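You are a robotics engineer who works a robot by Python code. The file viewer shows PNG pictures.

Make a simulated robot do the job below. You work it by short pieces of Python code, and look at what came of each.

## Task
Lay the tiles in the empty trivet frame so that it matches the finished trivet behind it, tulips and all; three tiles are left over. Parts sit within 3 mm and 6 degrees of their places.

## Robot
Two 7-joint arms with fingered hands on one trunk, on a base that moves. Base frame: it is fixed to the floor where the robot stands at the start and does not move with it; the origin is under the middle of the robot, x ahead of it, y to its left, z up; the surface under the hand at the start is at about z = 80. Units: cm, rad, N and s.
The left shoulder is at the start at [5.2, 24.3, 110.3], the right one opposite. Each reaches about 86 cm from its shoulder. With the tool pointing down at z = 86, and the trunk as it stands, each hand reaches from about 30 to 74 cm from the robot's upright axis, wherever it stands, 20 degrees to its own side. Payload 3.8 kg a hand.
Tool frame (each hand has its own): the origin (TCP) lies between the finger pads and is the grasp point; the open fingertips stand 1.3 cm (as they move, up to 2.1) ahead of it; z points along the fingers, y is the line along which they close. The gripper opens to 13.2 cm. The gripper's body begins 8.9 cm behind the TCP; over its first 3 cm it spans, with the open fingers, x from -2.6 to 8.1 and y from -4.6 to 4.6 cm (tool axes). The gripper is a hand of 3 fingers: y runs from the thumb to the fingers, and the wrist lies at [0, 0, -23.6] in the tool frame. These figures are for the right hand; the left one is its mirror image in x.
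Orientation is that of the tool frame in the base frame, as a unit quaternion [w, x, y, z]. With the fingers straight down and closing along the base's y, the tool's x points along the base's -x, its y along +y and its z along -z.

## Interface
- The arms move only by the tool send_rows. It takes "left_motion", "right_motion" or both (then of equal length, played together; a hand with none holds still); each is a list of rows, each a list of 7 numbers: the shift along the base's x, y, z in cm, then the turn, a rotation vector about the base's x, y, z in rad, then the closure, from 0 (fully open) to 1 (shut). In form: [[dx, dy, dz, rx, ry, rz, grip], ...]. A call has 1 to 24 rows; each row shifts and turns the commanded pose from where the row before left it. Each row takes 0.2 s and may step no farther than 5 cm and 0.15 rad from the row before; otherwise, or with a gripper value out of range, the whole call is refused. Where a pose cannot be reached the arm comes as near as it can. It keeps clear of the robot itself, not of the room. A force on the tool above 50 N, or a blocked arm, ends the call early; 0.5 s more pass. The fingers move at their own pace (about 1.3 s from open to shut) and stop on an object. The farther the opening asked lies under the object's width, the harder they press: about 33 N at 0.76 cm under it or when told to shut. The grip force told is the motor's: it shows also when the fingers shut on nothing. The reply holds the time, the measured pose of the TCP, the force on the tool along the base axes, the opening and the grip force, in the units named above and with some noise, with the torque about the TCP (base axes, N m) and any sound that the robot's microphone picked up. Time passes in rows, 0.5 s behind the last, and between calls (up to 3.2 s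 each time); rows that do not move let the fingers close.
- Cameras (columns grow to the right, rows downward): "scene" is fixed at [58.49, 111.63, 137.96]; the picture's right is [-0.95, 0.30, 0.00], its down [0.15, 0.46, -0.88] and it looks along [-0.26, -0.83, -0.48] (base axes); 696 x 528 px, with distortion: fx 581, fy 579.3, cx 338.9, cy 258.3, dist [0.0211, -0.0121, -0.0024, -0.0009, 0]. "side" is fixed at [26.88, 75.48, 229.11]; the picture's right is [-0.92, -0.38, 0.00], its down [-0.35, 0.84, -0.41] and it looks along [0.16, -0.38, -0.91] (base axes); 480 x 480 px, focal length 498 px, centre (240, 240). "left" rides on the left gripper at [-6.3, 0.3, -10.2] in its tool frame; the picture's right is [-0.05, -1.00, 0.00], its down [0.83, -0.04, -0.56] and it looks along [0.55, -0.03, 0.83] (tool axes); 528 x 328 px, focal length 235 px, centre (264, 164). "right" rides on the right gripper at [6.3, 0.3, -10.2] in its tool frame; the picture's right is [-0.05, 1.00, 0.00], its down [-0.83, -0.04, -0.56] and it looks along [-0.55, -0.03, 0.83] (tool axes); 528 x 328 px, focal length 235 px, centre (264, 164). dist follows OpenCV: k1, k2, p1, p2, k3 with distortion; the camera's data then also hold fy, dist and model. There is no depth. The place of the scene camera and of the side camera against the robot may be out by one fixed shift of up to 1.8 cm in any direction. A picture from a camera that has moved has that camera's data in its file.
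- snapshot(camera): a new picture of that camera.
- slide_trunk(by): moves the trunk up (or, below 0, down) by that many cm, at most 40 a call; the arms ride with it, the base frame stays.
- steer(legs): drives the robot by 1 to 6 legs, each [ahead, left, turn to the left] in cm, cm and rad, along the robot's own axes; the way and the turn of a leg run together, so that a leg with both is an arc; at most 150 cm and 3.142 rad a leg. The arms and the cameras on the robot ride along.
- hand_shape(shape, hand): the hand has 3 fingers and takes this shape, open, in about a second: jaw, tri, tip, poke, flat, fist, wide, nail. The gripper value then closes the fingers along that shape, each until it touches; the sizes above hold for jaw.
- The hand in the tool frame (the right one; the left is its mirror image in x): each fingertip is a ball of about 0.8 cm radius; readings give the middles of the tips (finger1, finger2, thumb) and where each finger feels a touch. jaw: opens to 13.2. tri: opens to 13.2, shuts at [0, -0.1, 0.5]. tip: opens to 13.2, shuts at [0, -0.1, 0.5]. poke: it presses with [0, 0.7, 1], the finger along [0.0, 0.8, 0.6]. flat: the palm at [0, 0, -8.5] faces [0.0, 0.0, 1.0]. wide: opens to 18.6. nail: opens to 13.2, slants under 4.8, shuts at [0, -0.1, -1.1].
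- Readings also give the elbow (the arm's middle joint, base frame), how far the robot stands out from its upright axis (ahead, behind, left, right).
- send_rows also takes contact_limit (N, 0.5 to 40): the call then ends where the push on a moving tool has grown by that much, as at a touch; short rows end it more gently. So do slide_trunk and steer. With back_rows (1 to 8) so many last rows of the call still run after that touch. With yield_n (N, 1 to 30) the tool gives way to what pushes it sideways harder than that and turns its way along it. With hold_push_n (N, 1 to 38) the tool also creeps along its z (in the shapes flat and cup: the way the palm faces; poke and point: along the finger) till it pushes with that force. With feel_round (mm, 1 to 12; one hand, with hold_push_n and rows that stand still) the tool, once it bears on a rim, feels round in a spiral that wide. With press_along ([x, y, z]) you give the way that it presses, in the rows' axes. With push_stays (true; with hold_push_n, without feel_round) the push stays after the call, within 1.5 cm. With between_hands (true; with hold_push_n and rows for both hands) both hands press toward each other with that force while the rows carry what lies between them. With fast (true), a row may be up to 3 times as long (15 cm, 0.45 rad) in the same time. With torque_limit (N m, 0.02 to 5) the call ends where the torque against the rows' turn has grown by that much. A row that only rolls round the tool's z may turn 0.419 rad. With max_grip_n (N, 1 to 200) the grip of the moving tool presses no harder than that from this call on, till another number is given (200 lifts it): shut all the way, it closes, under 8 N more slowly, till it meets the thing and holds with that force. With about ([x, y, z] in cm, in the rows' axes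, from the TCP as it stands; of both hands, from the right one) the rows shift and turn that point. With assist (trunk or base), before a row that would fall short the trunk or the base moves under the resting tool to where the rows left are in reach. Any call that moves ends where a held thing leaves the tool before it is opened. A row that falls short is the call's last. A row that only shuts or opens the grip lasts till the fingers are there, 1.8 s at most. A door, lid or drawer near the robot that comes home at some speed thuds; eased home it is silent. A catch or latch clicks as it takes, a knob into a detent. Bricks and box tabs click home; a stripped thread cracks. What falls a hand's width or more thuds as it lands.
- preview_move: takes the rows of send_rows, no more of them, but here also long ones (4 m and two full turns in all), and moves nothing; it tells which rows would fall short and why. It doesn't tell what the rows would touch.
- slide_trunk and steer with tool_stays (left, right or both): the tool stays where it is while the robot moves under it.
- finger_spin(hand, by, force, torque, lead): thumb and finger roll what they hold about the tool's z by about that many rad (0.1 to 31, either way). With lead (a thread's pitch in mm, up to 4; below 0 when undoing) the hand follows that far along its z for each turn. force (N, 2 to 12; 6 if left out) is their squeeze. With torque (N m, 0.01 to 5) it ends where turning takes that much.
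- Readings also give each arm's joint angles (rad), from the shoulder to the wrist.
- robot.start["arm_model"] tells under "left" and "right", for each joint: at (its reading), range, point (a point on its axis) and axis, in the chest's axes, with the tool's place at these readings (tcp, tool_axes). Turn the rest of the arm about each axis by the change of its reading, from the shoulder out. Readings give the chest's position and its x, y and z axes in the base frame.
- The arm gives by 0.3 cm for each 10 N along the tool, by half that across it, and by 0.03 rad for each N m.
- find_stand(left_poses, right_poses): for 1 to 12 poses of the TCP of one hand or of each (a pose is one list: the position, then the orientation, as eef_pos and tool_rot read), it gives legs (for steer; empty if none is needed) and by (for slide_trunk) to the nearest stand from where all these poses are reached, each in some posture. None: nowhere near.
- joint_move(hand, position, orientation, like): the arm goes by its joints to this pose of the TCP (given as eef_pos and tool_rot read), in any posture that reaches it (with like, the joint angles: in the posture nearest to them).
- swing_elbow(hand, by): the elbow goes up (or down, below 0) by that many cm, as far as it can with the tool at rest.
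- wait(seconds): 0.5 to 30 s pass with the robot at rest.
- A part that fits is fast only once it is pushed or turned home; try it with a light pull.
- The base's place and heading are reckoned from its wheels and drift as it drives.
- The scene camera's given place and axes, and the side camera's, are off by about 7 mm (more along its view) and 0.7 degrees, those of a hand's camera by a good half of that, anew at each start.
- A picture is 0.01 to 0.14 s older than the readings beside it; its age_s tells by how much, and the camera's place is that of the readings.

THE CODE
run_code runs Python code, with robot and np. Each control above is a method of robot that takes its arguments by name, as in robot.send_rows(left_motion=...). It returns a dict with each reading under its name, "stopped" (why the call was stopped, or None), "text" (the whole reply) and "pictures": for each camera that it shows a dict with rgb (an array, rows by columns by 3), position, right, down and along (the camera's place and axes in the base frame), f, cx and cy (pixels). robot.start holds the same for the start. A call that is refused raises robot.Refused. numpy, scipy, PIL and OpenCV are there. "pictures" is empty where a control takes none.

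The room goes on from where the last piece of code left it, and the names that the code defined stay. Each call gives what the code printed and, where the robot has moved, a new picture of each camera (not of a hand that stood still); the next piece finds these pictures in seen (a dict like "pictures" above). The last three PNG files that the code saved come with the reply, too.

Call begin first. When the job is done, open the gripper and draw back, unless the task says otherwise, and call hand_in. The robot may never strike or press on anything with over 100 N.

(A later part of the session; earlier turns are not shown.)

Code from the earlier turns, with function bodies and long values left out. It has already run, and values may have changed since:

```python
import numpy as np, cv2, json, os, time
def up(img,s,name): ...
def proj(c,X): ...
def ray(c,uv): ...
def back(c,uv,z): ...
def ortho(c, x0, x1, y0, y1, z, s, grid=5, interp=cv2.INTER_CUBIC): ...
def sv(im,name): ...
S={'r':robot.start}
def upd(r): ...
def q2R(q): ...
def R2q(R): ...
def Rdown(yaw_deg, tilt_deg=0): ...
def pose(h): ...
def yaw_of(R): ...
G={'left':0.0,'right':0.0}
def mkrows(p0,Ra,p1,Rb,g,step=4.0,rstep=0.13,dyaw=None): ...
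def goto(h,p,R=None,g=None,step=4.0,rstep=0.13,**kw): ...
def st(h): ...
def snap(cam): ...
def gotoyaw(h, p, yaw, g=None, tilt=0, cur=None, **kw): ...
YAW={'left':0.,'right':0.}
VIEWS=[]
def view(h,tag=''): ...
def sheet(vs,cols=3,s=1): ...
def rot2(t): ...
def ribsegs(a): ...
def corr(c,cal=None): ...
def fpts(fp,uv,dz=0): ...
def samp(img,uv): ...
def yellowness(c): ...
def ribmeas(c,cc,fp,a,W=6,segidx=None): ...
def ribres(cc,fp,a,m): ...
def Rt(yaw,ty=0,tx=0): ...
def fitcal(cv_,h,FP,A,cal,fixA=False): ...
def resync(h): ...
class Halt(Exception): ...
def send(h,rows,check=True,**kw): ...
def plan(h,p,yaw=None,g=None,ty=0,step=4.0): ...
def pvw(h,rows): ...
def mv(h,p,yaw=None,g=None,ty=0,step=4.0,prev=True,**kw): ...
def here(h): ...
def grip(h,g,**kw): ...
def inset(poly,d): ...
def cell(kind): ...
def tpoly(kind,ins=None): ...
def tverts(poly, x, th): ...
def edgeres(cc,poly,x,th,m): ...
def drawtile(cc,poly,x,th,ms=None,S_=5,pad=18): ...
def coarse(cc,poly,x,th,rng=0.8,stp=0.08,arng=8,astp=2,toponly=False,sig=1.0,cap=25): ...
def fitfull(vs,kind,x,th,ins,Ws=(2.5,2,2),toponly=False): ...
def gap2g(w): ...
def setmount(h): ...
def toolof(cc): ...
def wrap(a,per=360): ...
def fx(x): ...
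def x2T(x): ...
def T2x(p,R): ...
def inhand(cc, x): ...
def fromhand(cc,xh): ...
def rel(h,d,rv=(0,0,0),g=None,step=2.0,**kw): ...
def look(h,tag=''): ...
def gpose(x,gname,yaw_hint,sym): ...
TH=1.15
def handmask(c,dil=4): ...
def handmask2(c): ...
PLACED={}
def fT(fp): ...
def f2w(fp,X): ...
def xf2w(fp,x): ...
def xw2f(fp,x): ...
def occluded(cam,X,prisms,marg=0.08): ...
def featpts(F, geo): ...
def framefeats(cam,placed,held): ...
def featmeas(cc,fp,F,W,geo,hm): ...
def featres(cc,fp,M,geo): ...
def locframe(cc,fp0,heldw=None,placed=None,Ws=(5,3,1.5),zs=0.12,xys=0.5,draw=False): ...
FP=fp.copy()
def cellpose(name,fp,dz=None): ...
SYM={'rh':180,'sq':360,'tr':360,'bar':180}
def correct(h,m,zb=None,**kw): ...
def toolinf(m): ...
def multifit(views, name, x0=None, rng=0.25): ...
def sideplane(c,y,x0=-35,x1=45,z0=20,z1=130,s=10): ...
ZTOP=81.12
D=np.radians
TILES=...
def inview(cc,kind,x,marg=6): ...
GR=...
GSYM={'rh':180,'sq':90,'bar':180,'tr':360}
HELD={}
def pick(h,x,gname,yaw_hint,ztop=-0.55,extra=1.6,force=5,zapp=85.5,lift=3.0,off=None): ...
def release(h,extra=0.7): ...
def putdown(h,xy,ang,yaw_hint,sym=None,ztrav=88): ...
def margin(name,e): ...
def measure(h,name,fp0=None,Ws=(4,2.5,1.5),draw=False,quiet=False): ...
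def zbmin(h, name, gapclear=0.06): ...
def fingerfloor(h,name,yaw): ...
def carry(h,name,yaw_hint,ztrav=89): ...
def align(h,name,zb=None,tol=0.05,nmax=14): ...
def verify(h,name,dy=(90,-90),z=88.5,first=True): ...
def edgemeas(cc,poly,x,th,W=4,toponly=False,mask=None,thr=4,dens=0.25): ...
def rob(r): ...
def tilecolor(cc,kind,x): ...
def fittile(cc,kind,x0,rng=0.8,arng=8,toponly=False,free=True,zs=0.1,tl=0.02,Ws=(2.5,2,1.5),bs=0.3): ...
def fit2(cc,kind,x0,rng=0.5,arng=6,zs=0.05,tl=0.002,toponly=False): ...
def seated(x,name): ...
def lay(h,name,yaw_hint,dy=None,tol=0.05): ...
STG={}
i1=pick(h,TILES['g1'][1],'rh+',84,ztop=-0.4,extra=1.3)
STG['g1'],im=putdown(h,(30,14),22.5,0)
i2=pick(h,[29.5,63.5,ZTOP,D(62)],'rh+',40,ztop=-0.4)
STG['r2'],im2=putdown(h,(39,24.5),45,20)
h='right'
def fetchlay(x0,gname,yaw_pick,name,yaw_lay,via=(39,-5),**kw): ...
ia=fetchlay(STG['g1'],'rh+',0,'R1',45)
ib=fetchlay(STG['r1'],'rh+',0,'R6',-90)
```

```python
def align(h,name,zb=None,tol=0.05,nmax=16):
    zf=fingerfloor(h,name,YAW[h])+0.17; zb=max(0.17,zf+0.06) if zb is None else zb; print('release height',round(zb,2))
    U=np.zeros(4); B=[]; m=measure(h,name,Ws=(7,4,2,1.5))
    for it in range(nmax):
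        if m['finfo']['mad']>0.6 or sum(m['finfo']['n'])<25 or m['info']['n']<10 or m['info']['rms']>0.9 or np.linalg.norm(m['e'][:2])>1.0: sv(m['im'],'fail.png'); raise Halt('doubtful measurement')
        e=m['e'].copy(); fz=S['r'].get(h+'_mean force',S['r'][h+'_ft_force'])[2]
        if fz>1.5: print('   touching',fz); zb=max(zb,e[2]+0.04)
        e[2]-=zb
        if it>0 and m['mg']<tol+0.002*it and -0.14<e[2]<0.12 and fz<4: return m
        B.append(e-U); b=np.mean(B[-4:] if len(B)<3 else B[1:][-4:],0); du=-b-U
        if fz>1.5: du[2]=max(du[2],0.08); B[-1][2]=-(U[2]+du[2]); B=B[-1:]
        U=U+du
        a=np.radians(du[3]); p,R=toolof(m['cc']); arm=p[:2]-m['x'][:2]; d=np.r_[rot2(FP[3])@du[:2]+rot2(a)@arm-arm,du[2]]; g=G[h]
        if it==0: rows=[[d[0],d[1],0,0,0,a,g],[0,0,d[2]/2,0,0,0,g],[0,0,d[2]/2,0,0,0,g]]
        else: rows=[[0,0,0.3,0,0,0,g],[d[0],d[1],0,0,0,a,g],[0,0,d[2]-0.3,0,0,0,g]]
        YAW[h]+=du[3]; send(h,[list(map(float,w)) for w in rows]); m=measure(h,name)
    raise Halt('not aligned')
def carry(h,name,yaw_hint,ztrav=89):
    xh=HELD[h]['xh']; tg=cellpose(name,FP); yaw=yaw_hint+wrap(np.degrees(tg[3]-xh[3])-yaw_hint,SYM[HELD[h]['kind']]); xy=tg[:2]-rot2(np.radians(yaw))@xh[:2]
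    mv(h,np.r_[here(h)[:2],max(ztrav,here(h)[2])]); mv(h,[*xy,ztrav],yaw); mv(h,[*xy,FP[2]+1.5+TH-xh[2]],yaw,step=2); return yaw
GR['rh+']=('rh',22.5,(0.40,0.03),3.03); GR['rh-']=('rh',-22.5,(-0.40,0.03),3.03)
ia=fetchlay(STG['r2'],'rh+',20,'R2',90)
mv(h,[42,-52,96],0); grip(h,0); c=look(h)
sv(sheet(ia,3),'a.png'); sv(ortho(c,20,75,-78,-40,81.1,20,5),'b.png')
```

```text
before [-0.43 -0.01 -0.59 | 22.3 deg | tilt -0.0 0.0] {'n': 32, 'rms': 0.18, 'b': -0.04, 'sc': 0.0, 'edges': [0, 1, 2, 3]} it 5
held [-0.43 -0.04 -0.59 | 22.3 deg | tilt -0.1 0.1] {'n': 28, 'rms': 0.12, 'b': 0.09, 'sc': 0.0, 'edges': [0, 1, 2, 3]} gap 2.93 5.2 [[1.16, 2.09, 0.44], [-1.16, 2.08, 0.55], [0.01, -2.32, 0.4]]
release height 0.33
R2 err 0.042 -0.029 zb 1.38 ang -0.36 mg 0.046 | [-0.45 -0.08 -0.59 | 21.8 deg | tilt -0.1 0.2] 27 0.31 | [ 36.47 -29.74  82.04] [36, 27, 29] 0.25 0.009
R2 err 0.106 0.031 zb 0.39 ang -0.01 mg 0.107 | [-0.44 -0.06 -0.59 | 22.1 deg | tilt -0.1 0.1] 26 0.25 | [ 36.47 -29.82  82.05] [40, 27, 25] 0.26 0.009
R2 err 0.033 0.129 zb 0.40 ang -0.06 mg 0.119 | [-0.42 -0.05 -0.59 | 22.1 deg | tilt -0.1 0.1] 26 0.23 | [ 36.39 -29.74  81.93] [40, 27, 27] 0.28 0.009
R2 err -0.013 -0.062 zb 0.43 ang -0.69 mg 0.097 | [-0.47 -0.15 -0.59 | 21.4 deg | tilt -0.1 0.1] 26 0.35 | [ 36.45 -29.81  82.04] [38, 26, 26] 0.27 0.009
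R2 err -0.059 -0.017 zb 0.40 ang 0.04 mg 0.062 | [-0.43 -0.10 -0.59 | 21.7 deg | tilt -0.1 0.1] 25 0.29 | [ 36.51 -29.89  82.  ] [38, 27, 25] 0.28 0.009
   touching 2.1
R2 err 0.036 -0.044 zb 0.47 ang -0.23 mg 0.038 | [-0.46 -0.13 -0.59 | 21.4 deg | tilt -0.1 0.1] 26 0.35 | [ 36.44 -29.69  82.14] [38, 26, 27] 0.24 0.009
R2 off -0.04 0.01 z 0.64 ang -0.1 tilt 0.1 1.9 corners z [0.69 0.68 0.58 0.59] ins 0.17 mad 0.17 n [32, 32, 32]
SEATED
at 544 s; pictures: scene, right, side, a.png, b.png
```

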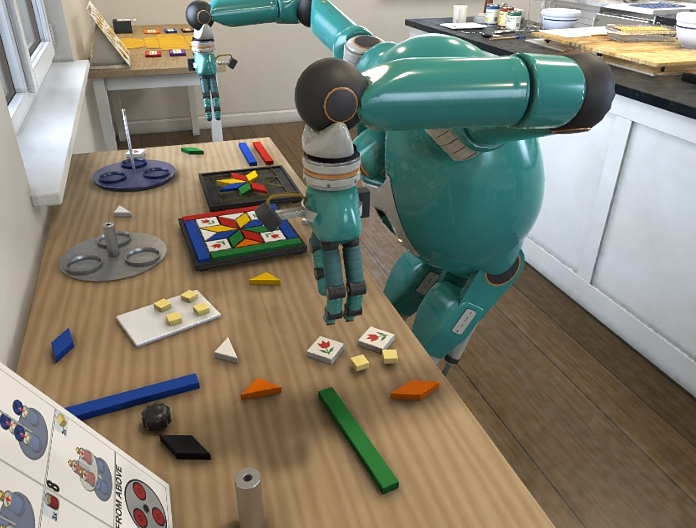

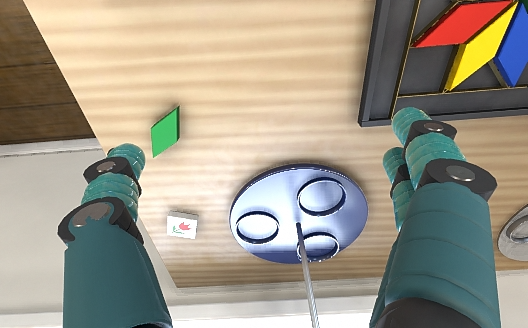

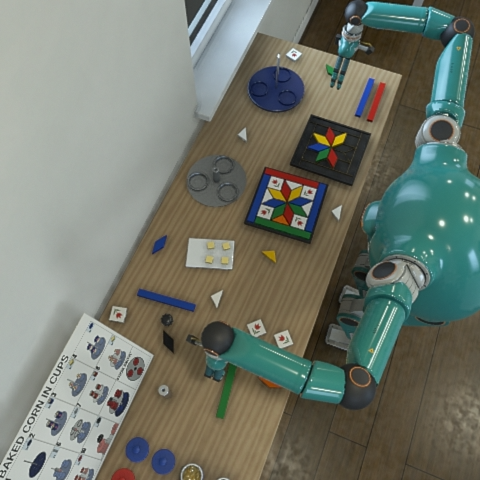

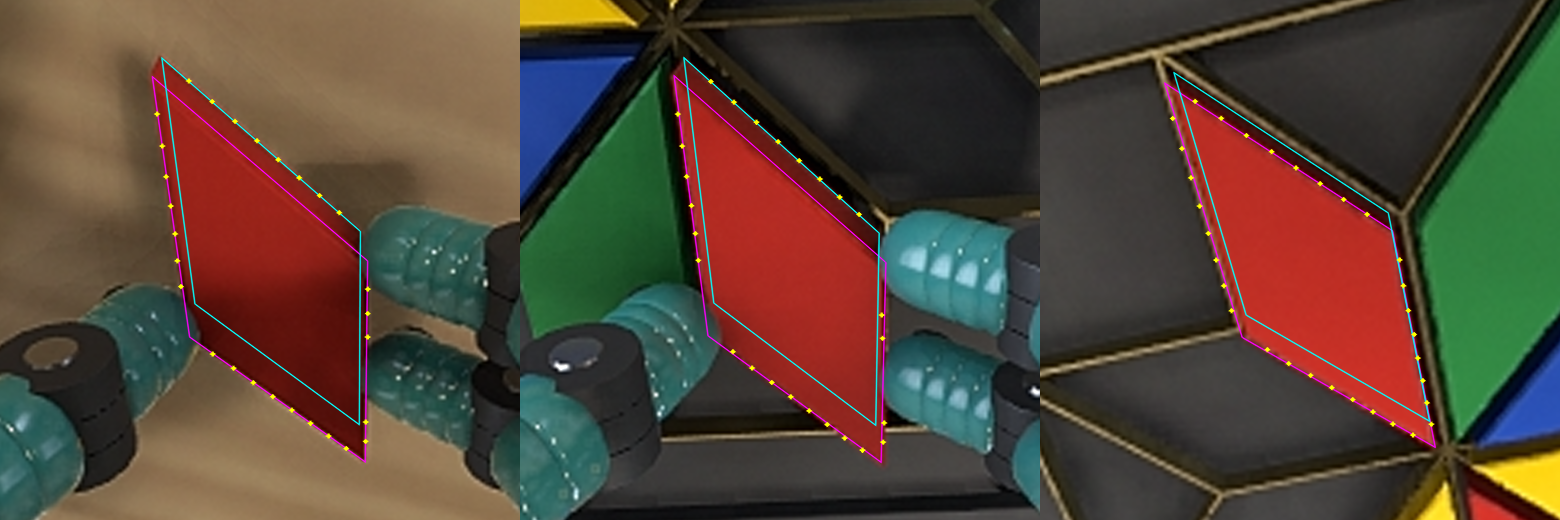

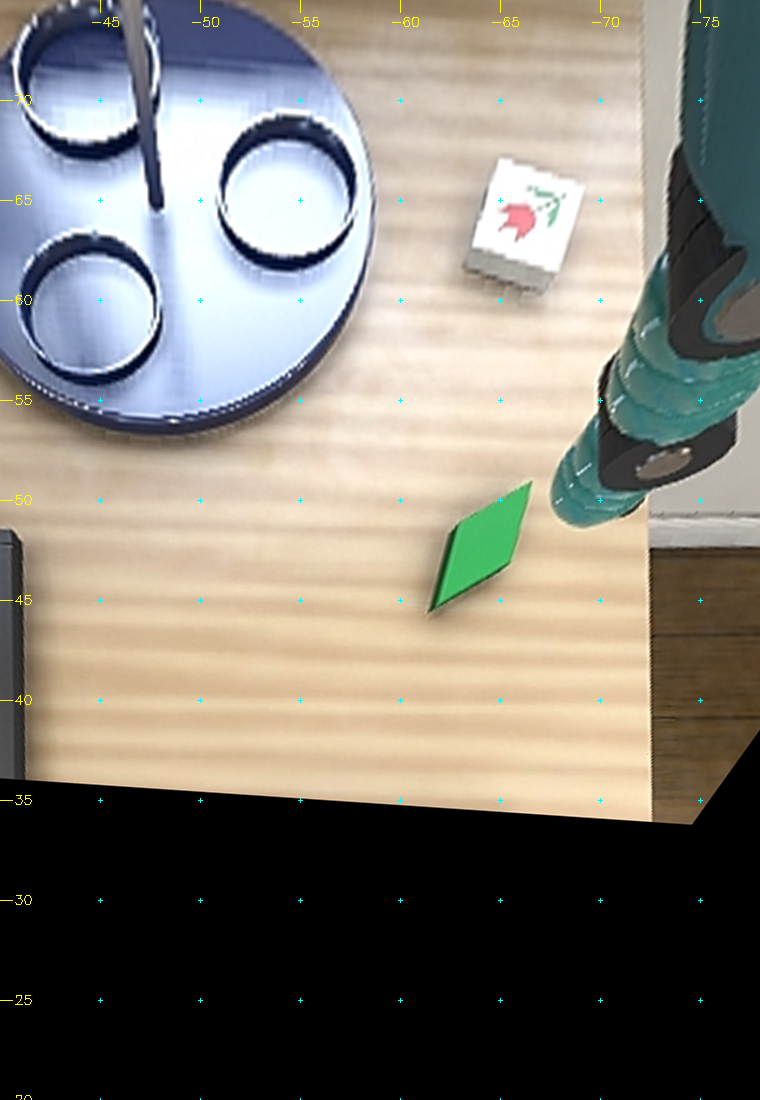

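```python
_ff=fingerfloor
def fingerfloor(h,name,yaw): return _ff(h,name,yaw)+0.08
ia=fetchlay([47.7,-64.1,ZTOP,D(-37)],'rh+',-60,'R3',-45,via=None)
sv(sheet(ia,3),'a.png'); st(h)
```

```text
before [-0.51 -0.07 -0.54 | 22.3 deg | tilt 0.0 0.0] {'n': 32, 'rms': 0.13, 'b': 0.18, 'sc': 0.0, 'edges': [0, 1, 2, 3]} it 1
Traceback (most recent call last):
  File "code43", line 6, in fetchlay
    i1=pick(h,x0,gname,yaw_pick,**kw)
  File "code30", line 24, in pick
    rel(h,[0,0,lift],step=0.8)
    ~~~^^^^^^^^^^^^^^^^^^^^^^^
  File "code17", line 37, in rel
    return send(h,[list(map(float,[*(np.array(d)/n),*(np.array(rv)/n),G[h] if g is None else g]))]*n,**kw)
  File "code12", line 18, in send
    if check: raise Halt(str(r['stopped'])+str(bad))
              ^^^^^^^^^^^^^^^^^^^^^^^^^^^^^^^^^^^^^^
Halt: stopped in row 4 (right hand): the held thing left the tool; the commanded pose is now the measured one[]
at 555 s; pictures: scene, right, side
```

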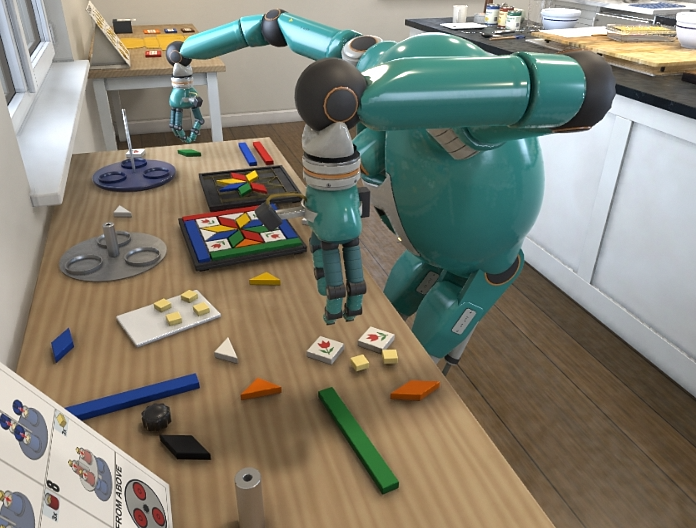

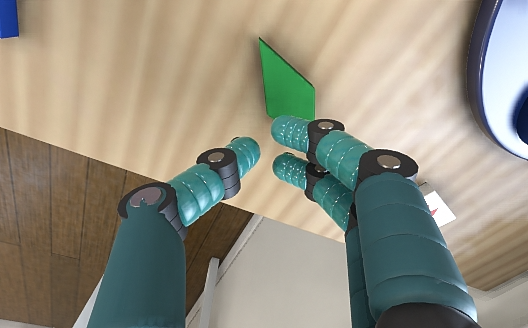

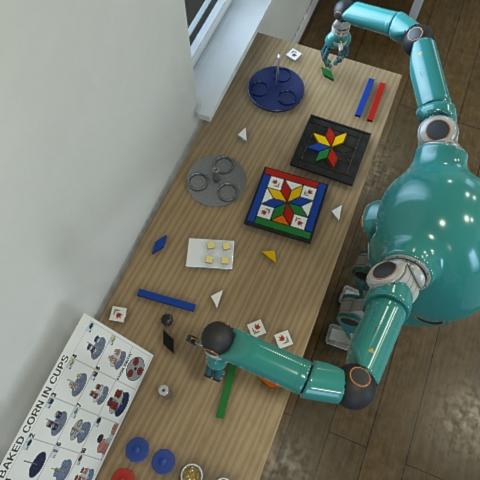

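```python
GR['rh+']=('rh',22.5,(0.33,0.03),3.03); GR['rh-']=('rh',-22.5,(-0.33,0.03),3.03)
def pick(h,x,gname,yaw_hint,ztop=-0.53,extra=1.6,force=5,zapp=85.5,lift=3.0,off=None,tolx=None):
    kind,al,off0,w=GR[gname]; x=np.array(x,float)[:4]; ims=[]; off=off0 if off is None else off
    if tolx is None: tolx={'rh':0.07,'tr':0.1,'sq':0.15,'bar':0.25}[kind]
    def gp(x,hint):
        yaw=hint+wrap(np.degrees(x[3])-al-hint,GSYM[kind]); return x[:2]+rot2(np.radians(yaw))@np.array(off),yaw
    xy,yaw=gp(x,yaw_hint); g=gap2g(w+extra+(0.6 if kind=='tr' else 0))
    mv(h,[*xy,max(here(h)[2],zapp)],yaw,g=g); mv(h,[*xy,zapp],yaw)
    rng=1.2; U=np.zeros(3); B=[]
    for it in range(12):
        cc=look(h); x,info,im=fit2(cc,kind,np.r_[x[:2],ZTOP,x[3]],rng=rng,arng=6 if it==0 else 2,zs=0.08); rng=0.4
        if info['n']<12 or info['rms']>0.9: sv(im,'fail.png'); raise Halt('poor tile fit %s'%info)
        xy,yaw=gp(x,yaw); p,R=toolof(cc)
        zrel=0.6*(x[2]-p[2])+0.4*(ZTOP-pose(h)[0][2]); sh=(zrel-(x[2]-p[2]))*(-0.58 if h=='right' else 0.58)
        d=np.r_[xy-p[:2]+rot2(np.radians(yaw))@[sh,0],zrel-ztop]; rv=(Rt(yaw)*R.inv()).as_rotvec(); dh=rot2(-np.radians(yaw))@d[:2]
        if it>0 and abs(dh[0])<tolx+0.003*it and abs(dh[1])<0.15 and abs(d[2])<0.06+0.004*it and abs(rv[2])<0.015: break
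        if it==11: raise Halt('no good grip pose')
        if it==0: rv[:2]*=0.5; rel(h,[d[0],d[1],d[2]/2],rv,step=1.0); rel(h,[0,0,d[2]/2],step=0.7)
        else:
            B.append(d+U); du=np.mean(B[-4:],0)-U; U=U+du; YAW[h]+=np.degrees(rv[2])
            send(h,[[0,0,0.3,0,0,0,g],[float(du[0]),float(du[1]),0,0,0,float(rv[2]),g],[0,0,float(du[2]-0.3),0,0,0,g]])
    xh=inhand(cc,x); xh[0]+=sh; xh[2]=zrel; ims.append(im); print('before',fx(xh),info,'it',it)
    grip(h,1.0,max_grip_n=force); r=send(h,[[0,0,0,0,0,0,1.0]]*3)
    if abs(r[h+'_finger_gap']-w)>0.7: raise Halt('gap %s'%r[h+'_finger_gap'])
    rel(h,[0,0,0.6],step=0.3); rel(h,[0,0,lift-0.6],step=0.8)
    cc=look(h); x,info,im=fit2(cc,kind,fromhand(cc,xh),rng=0.4,arng=4,zs=0.04,tl=0.015); xh=inhand(cc,x); ims.append(im)
    print('held',fx(xh),info,'gap',S['r'][h+'_finger_gap'],S['r'][h+'_grasp_force'],S['r'][h+'_fingertips'])
    HELD[h]=dict(kind=kind,xh=xh,w=w)
    if abs(wrap(np.degrees(xh[3])-al,GSYM[kind]))>5 or info['rms']>0.9: sv(np.hstack(ims),'fail.png'); raise Halt('tile moved in the grip')
    return ims
grip(h,0.3); rel(h,[0,0,3]); cc=look(h)
sv(ortho(cc,38,56,-72,-54,81.1,30,5),'a.png'); st(h)
```

```text
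right pos [ 48.09 -64.67  87.98] yaw -59.5 z [-0.001  0.003 -1.   ] gap 9.11 gf 0.1 F [-0.3, -0.4, 0.4] q [1.754, 1.616, -1.745, 0.955, 2.023, -1.335, -0.88] elb [21.85, -52.51, 117.48] base [0.23, -0.2, -0.003]
at 558 s; pictures: scene, right, side, a.png
```

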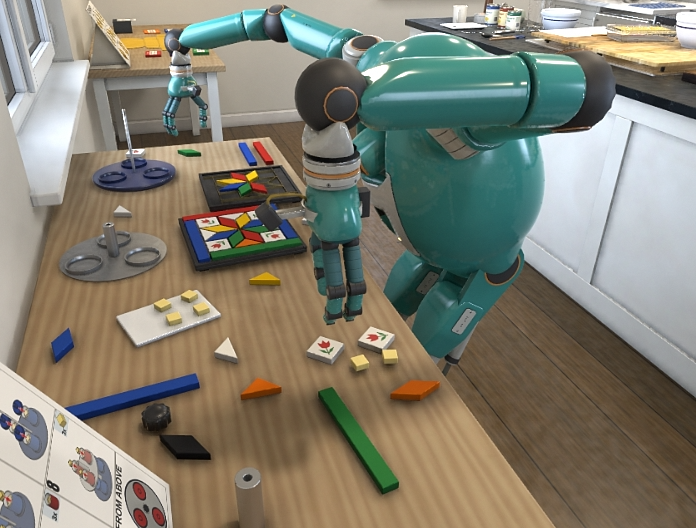

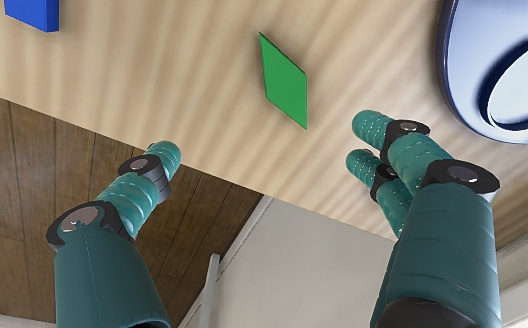

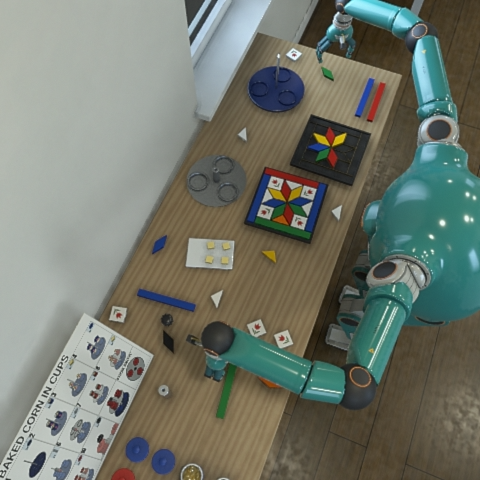

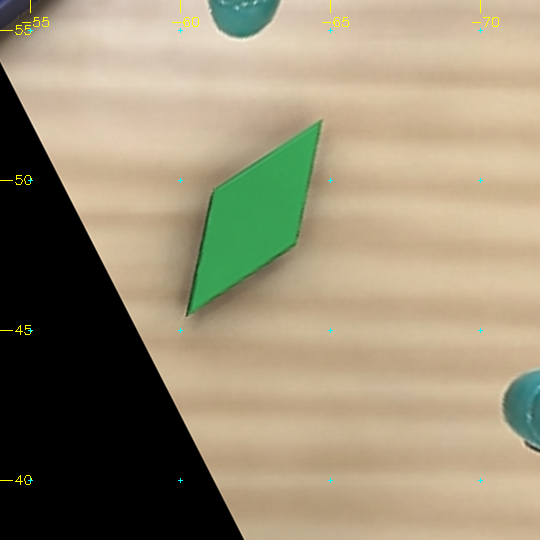

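```python
i1=pick(h,[48.8,-62.5,ZTOP,D(-34.5)],'rh+',-57)
g_old=[v for v in VIEWS if v['hand']=='right' and abs(v['tcp'][0][1]+64.5)<1 and v['tcp'][0][2]<82][-1]
cr=lambda v:cv2.resize(v['rgb'][60:205,205:330],None,fx=4,fy=4,interpolation=cv2.INTER_CUBIC)
sv(np.hstack([cr(g_old),cr(VIEWS[-2]),cr(VIEWS[-1])]),'a.png')
```

```text
before [-0.25 -0.01 -0.49 | 22.9 deg | tilt 0.0 -0.2] {'n': 32, 'rms': 0.13, 'b': 0.2, 'sc': 0.0, 'edges': [0, 1, 2, 3]} it 4
held [-0.26 -0.07 -0.48 | 22.2 deg | tilt 0.2 -0.3] {'n': 27, 'rms': 0.09, 'b': 0.05, 'sc': 0.0, 'edges': [0, 1, 2, 3]} gap 2.67 5.8 [[1.19, 2.01, 0.53], [-1.18, 2.06, 0.53], [-0.01, -2.3, 0.4]]
at 571 s; pictures: scene, right, side, a.png
```

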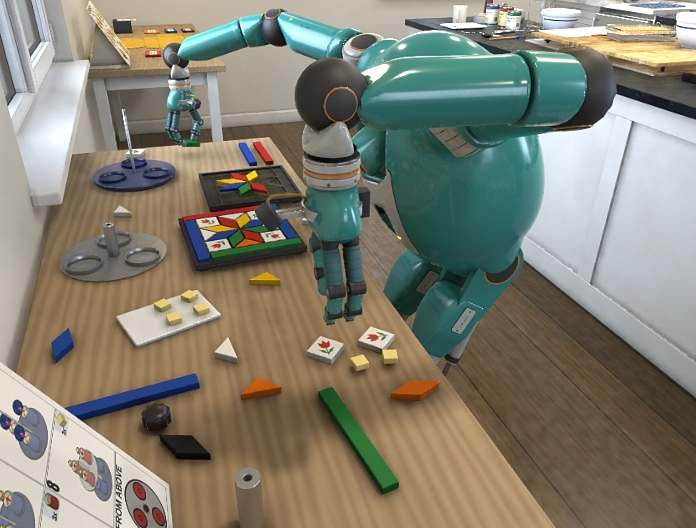

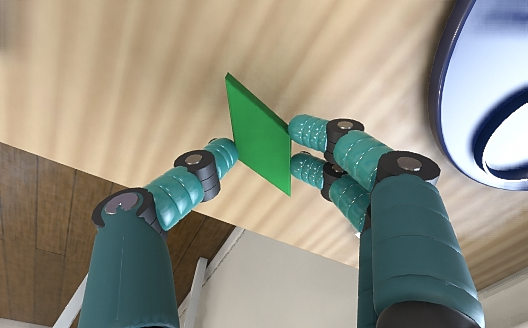

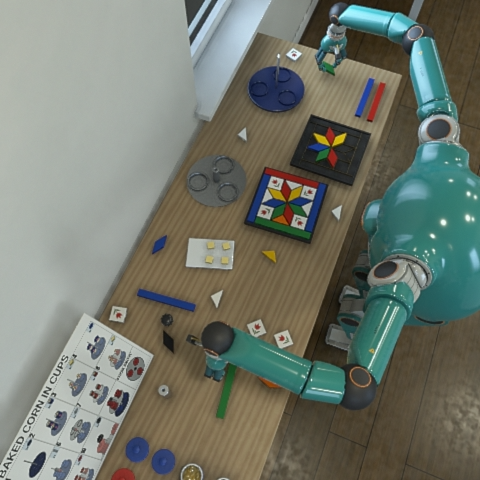

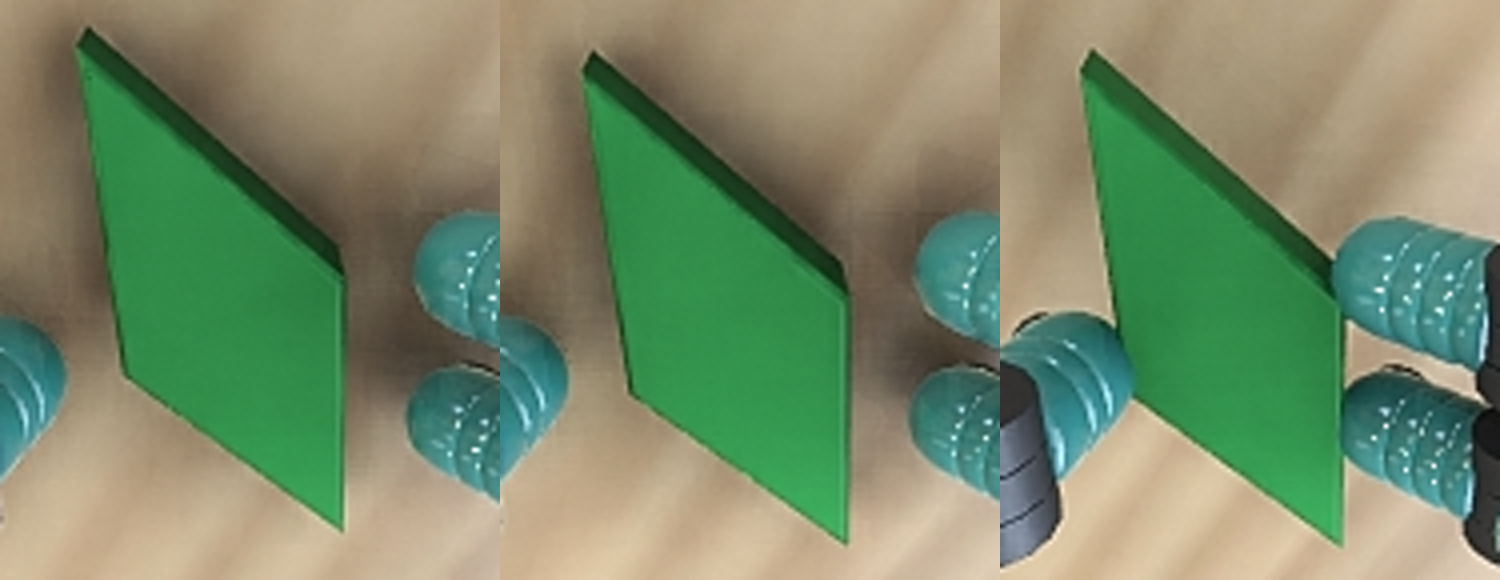

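```python
mv(h,np.r_[here(h)[:2],89]); mv(h,[42,-45,89],-50)
x,i2=lay(h,'R3',-45); sv(sheet(i2,4,0.75),'a.png'); st(h)
```

```text
release height 0.64
R3 err -0.203 0.029 zb 1.39 ang -0.36 mg 0.127 | [-0.24 -0.03 -0.48 | 21.8 deg | tilt 0.2 -0.3] 26 0.16 | [ 36.5  -29.61  81.93] [51, 56, 32] 0.15 0.007
R3 err 0.143 -0.052 zb 0.73 ang 0.39 mg 0.089 | [-0.23 -0.01 -0.48 | 22.1 deg | tilt 0.2 -0.3] 26 0.41 | [ 36.38 -29.74  82.01] [53, 54, 34] 0.16 0.006
R3 err 0.022 0.067 zb 0.67 ang -0.58 mg 0.104 | [-0.26 -0.05 -0.49 | 21.6 deg | tilt 0.2 -0.3] 27 0.28 | [ 36.52 -29.61  82.04] [53, 52, 35] 0.15 0.006
R3 err 0.018 -0.019 zb 0.58 ang 0.08 mg 0.020 | [-0.24 -0.03 -0.48 | 21.8 deg | tilt 0.2 -0.3] 26 0.3 | [ 36.44 -29.63  82.17] [53, 54, 35] 0.16 0.006
R3 off 0.06 -0.06 z 0.62 ang -0.3 tilt 0.7 0.1 corners z [0.64 0.6  0.59 0.64] ins 0.18 mad 0.12 n [32, 32, 32]
SEATED
right pos [ 33.44 -28.44  88.59] yaw -133.6 z [-0.009  0.001 -1.   ] gap 13.11 gf 0.0 F [-0.3, -0.7, -0.3] q [1.845, 1.73, -1.531, 2.452, 1.648, -1.299, 1.874] elb [18.66, -52.9, 120.31] base [0.23, -0.2, -0.003]
at 594 s; pictures: scene, right, side, a.png
```

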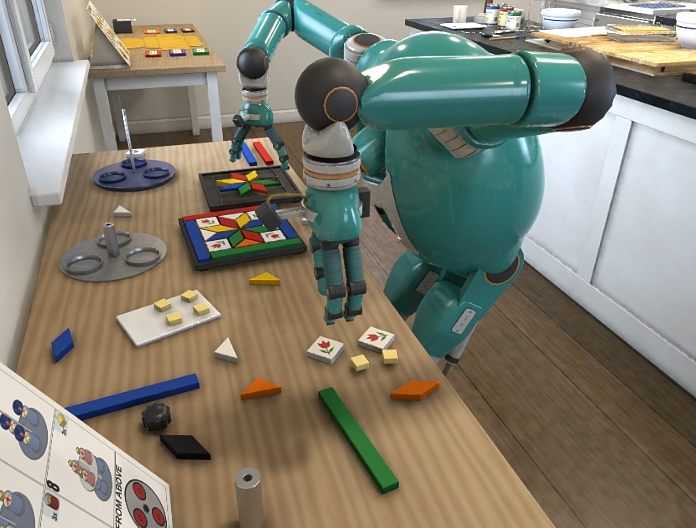

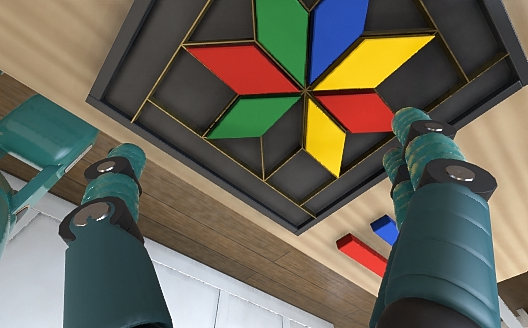

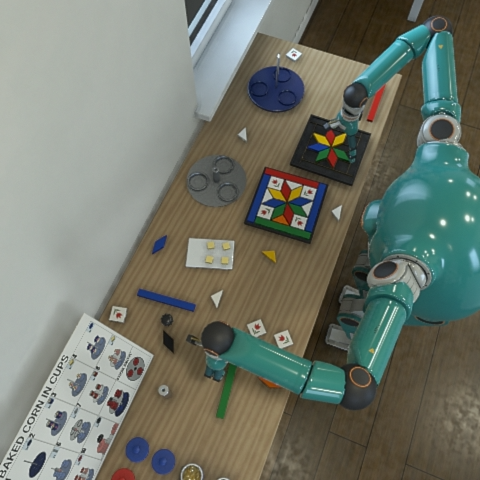

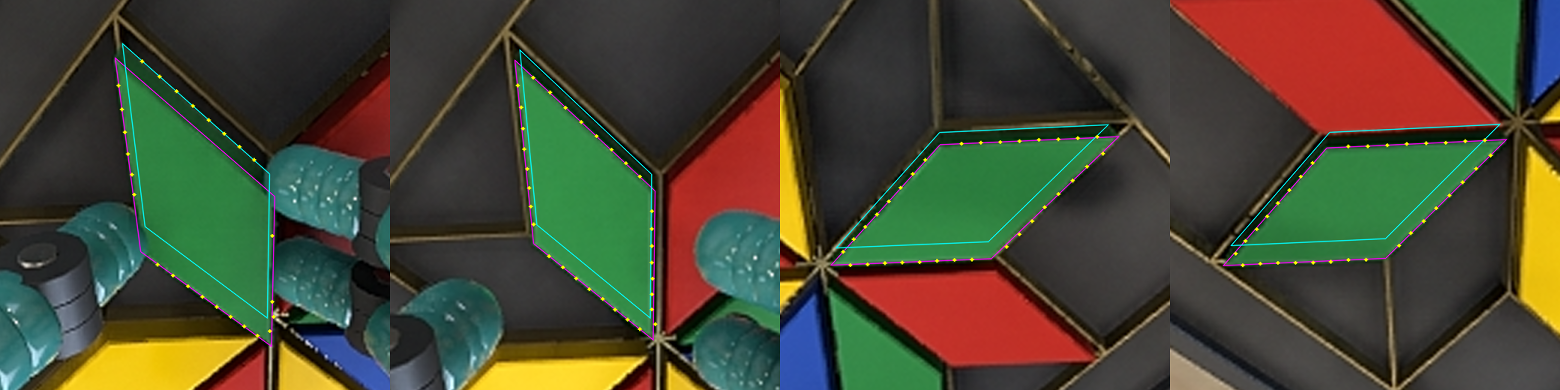

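```python
mv(h,[37,-18,91],-80); mv(h,[29,-7,90],-80); st(h); cc=look(h)
sv(ortho(cc,18,38,-18,2,81.1,30,5),'a.png')
x,info,im=fit2(cc,'tr',[26.5,-7,ZTOP,D(10)],rng=1.2,arng=14); print(fx(x),info); sv(im,'b.png'); TILES['w3']=['tr',x[:4]]
```

```text
right pos [29.24 -7.01 89.92] yaw -80.0 z [ 0.002 -0.001 -1.   ] gap 13.11 gf 0.1 F [-0.4, -0.5, 0.0] q [2.004, 0.916, -1.442, 2.428, 1.641, -1.375, 1.763] elb [36.63, -35.44, 119.05] base [0.23, -0.2, -0.003]
[26.54 -6.82 81.12 | 9.1 deg | tilt 0.0 0.0] {'n': 27, 'rms': 0.09, 'b': -0.08, 'sc': 0.0, 'edges': [0, 1, 2]}
at 597 s; pictures: scene, right, side, a.png, b.png
```

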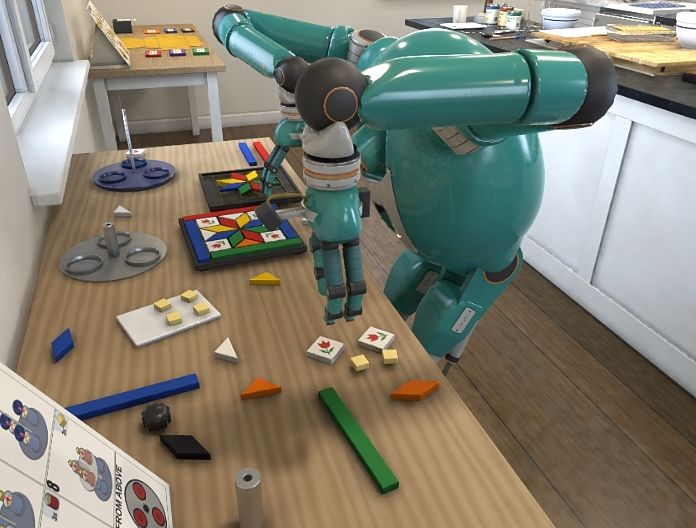

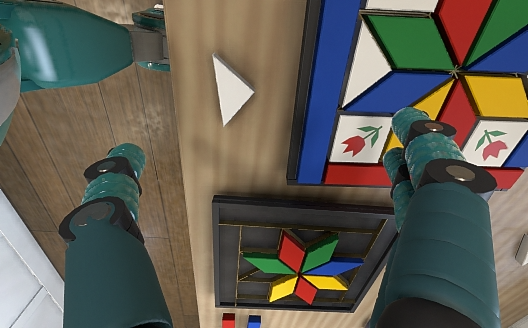

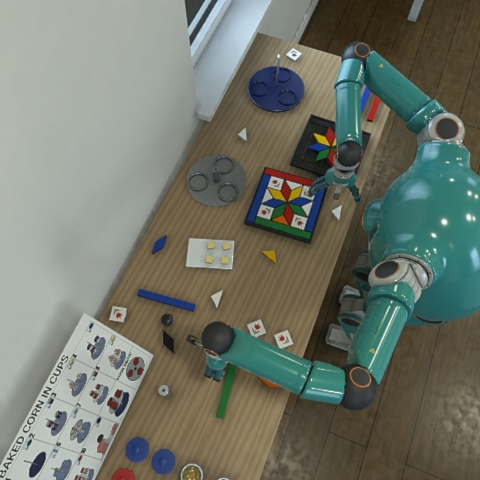

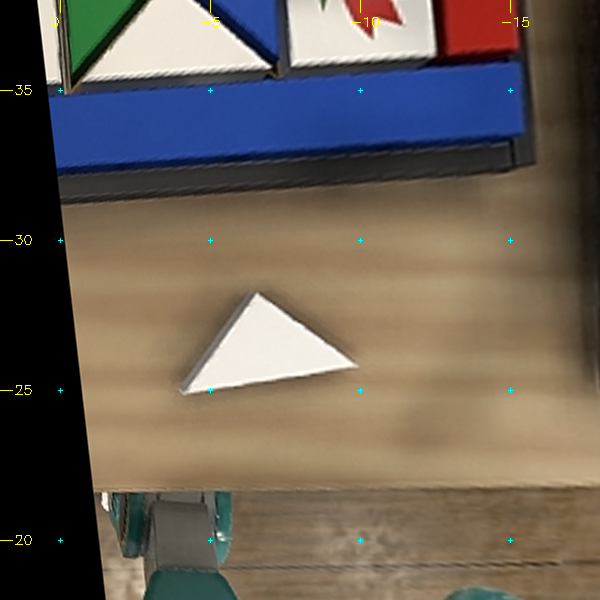

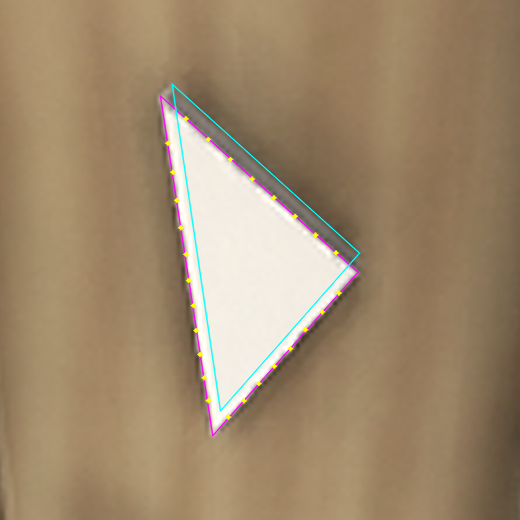

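```python
i1=pick(h,TILES['w3'][1],'tr',-81,extra=1.0,ztop=-0.5); st(h); print(S['r'].get('right_touch'))
sv(np.hstack(i1),'a.png')
```

```text
before [0.09 0.16 -0.47 | 90.0 deg | tilt 0.2 0.2] {'n': 27, 'rms': 0.16, 'b': 0.0, 'sc': 0.0, 'edges': [0, 1, 2]} it 2
held [0.13 0.26 -0.47 | 90.0 deg | tilt 0.2 0.1] {'n': 17, 'rms': 0.32, 'b': -0.04, 'sc': 0.0, 'edges': [0, 1, 2]} gap 1.83 5.0 [[1.27, 1.61, 0.5], [-1.16, 1.84, 0.51], [-0.02, -1.7, 0.41]]
right pos [26.41 -6.66 84.64] yaw -80.9 z [-0.004 -0.005 -1.   ] gap 1.83 gf 5.0 F [-0.3, 0.6, -0.8] q [1.937, 0.822, -1.529, 2.487, 1.464, -1.36, 1.932] elb [38.19, -33.27, 114.79] base [0.23, -0.2, -0.003]
[[0.72, 1.19, 0.48], [-0.77, 1.42, 0.46], [0.07, -0.95, 0.44]]
at 608 s; pictures: scene, right, side, a.png
```

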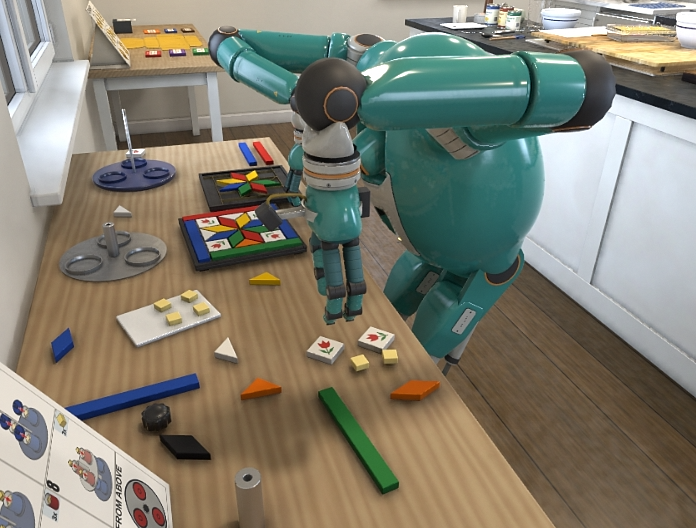

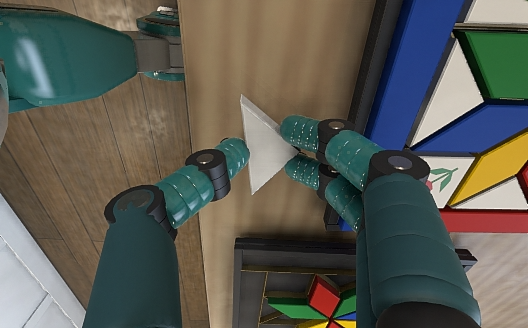

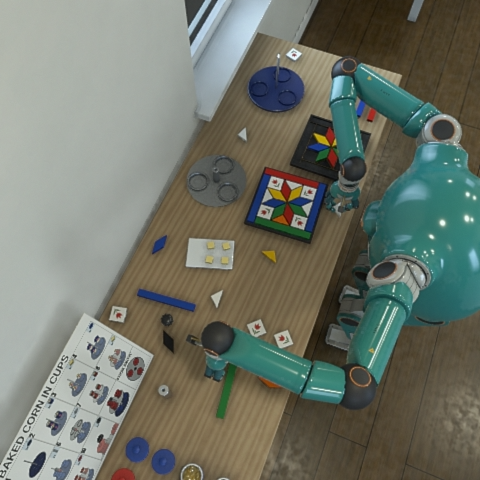

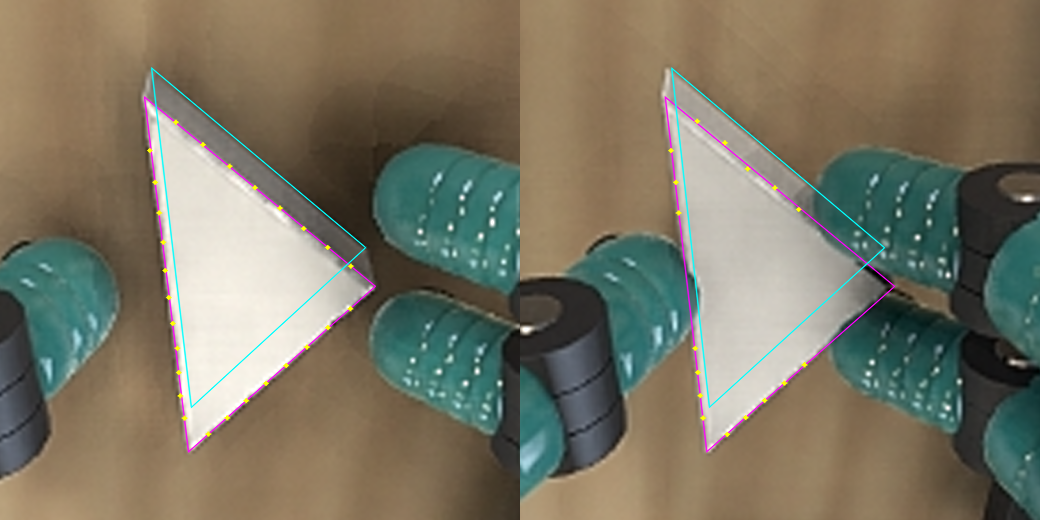

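```python
mv(h,[28,-7,89]); mv(h,[38,-18,89],-40)
x,i2=lay(h,'T3',0); sv(sheet(i2,4,0.75),'a.png'); st(h)
```

```text
release height 0.65
T3 err -0.029 -0.092 zb 1.44 ang 0.05 mg 0.094 | [0.12 0.27 -0.47 | 90.1 deg | tilt 0.2 0.0] 16 0.13 | [ 36.47 -29.71  82.04] [39, 30, 27] 0.23 0.008
T3 err 0.026 0.033 zb 0.68 ang -0.43 mg 0.051 | [0.13 0.26 -0.47 | 89.6 deg | tilt 0.2 0.0] 16 0.1 | [ 36.53 -29.64  81.93] [38, 30, 30] 0.29 0.008
T3 off 0.02 0.06 z 0.62 ang 0.2 tilt 0.2 -0.2 corners z [0.63 0.61 0.63] ins 0.17 mad 0.09 n [27, 27, 27]
SEATED
right pos [ 36.59 -34.84  88.54] yaw -89.0 z [-0.001 -0.001 -1.   ] gap 13.14 gf 0.0 F [0.7, -0.2, -0.1] q [1.703, 1.833, -1.428, 2.283, 1.688, -1.297, 0.813] elb [15.14, -53.91, 119.83] base [0.23, -0.2, -0.003]
at 628 s; pictures: scene, right, side, a.png
```

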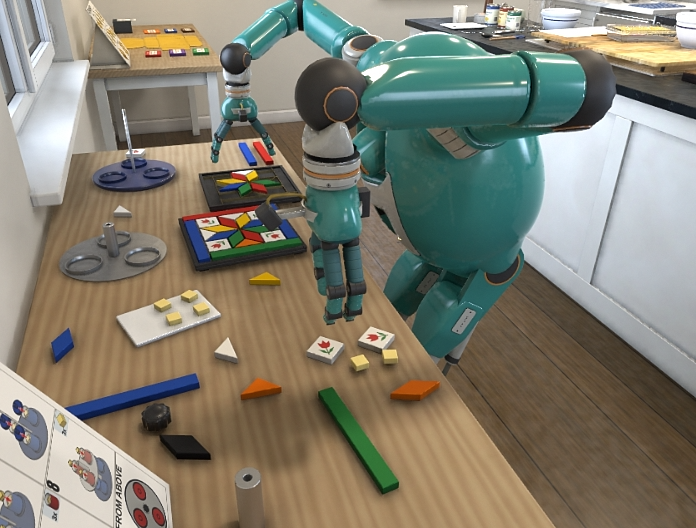

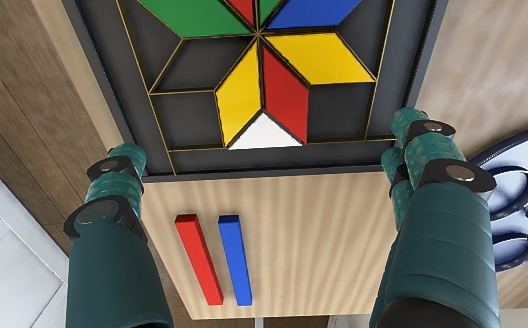

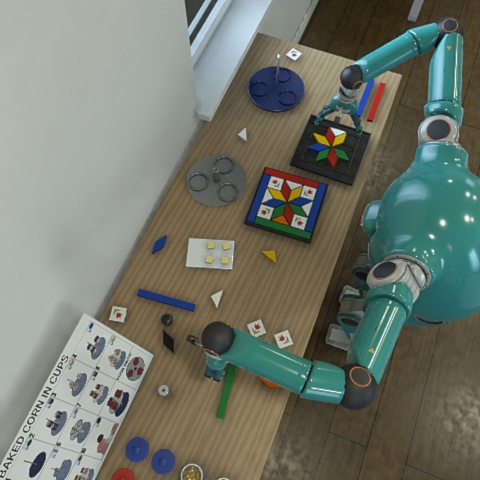

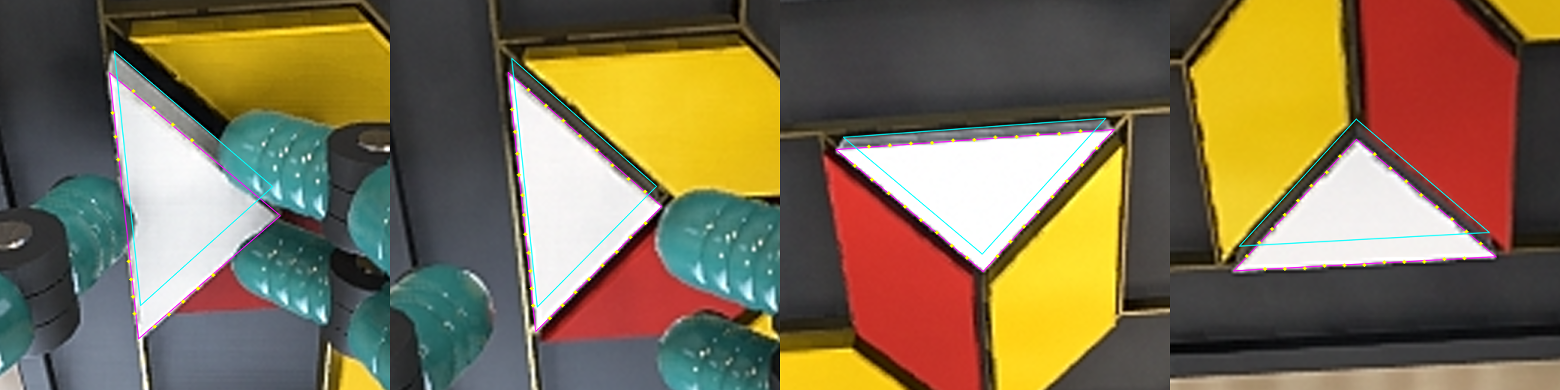

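```python
mv('right',[38,-32,95],0)
h='left'; SA=(32,13.5); SB=(36.5,24)
mv(h,[46,46,92],179); st(h)
i1=pick(h,TILES['o1'][1],'tr',179,ztop=-0.38,extra=1.2)
mv(h,np.r_[here(h)[:2],89]); mv(h,[42,22,89],60)
STG['o1'],im=putdown(h,SA,90,0); st(h)
mv(h,np.r_[here(h)[:2],89]); mv(h,[42,20,90],-30); mv(h,[51,36,90],-84)
i2=pick(h,TILES['w1'][1],'tr',-84,ztop=-0.38,extra=1.2)
STG['w1'],im2=putdown(h,SB,90,0); st(h)
mv(h,np.r_[here(h)[:2],92]); mv(h,[42,40,98],0); mv(h,[40,56,101],0)
sv(sheet(i1+[im]+i2+[im2],3,0.75),'a.png')
```

```text
left pos [45.97 45.93 92.02] yaw 179.1 z [-0.    -0.006 -1.   ] gap 4.2 gf 0.0 F [0.1, 0.2, -0.1] q [1.22, 1.716, -0.801, 1.714, -1.401, 1.532, 1.929] elb [17.44, 54.53, 116.76] base [0.23, -0.2, -0.003]
before [-0.02 0.12 -0.34 | 89.8 deg | tilt 0.1 -0.1] {'n': 27, 'rms': 0.15, 'b': 0.18, 'sc': 0.0, 'edges': [0, 1, 2]} it 4
held [-0.02 0.20 -0.33 | 89.7 deg | tilt 0.0 0.1] {'n': 18, 'rms': 0.15, 'b': 0.15, 'sc': 0.0, 'edges': [0, 1, 2]} gap 1.72 5.1 [[-1.26, 1.68, 0.55], [1.17, 1.73, 0.55], [0.09, -1.72, 0.38]]
put [31.89 13.54 81.11 | 90.0 deg | tilt -0.0 -0.0] {'n': 27, 'rms': 0.15, 'b': -0.1, 'sc': 0.0, 'edges': [0, 1, 2]}
left pos [31.96 13.37 85.23] yaw 0.6 z [-0.002  0.004 -1.   ] gap 3.32 gf 0.1 F [0.2, 0.5, -0.1] q [1.429, 1.019, -0.997, 2.442, -1.702, 1.723, 0.129] elb [32.6, 42.84, 104.93] base [0.23, -0.2, -0.003]
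before [-0.05 0.15 -0.41 | 90.2 deg | tilt -0.1 0.1] {'n': 27, 'rms': 0.24, 'b': 0.26, 'sc': 0.0, 'edges': [0, 1, 2]} it 4
held [-0.03 0.14 -0.41 | 88.6 deg | tilt -0.2 -0.2] {'n': 18, 'rms': 0.52, 'b': -0.14, 'sc': 0.0, 'edges': [0, 1, 2]} gap 1.73 4.2 [[-1.15, 1.56, 0.56], [1.22, 1.66, 0.63], [0.07, -1.81, 0.4]]
put [36.66 23.99 81.13 | 90.9 deg | tilt 0.0 -0.0] {'n': 27, 'rms': 0.09, 'b': 0.13, 'sc': 0.0, 'edges': [0, 1, 2]}
left pos [36.36 23.8  85.44] yaw 1.1 z [-0.002 -0.    -1.   ] gap 3.14 gf 0.0 F [-0.3, -0.3, -0.1] q [1.255, 1.384, -0.859, 2.347, -1.642, 1.574, -0.295] elb [24.48, 51.0, 109.11] base [0.23, -0.2, -0.003]
at 690 s; pictures: scene, right, left, side, a.png
```

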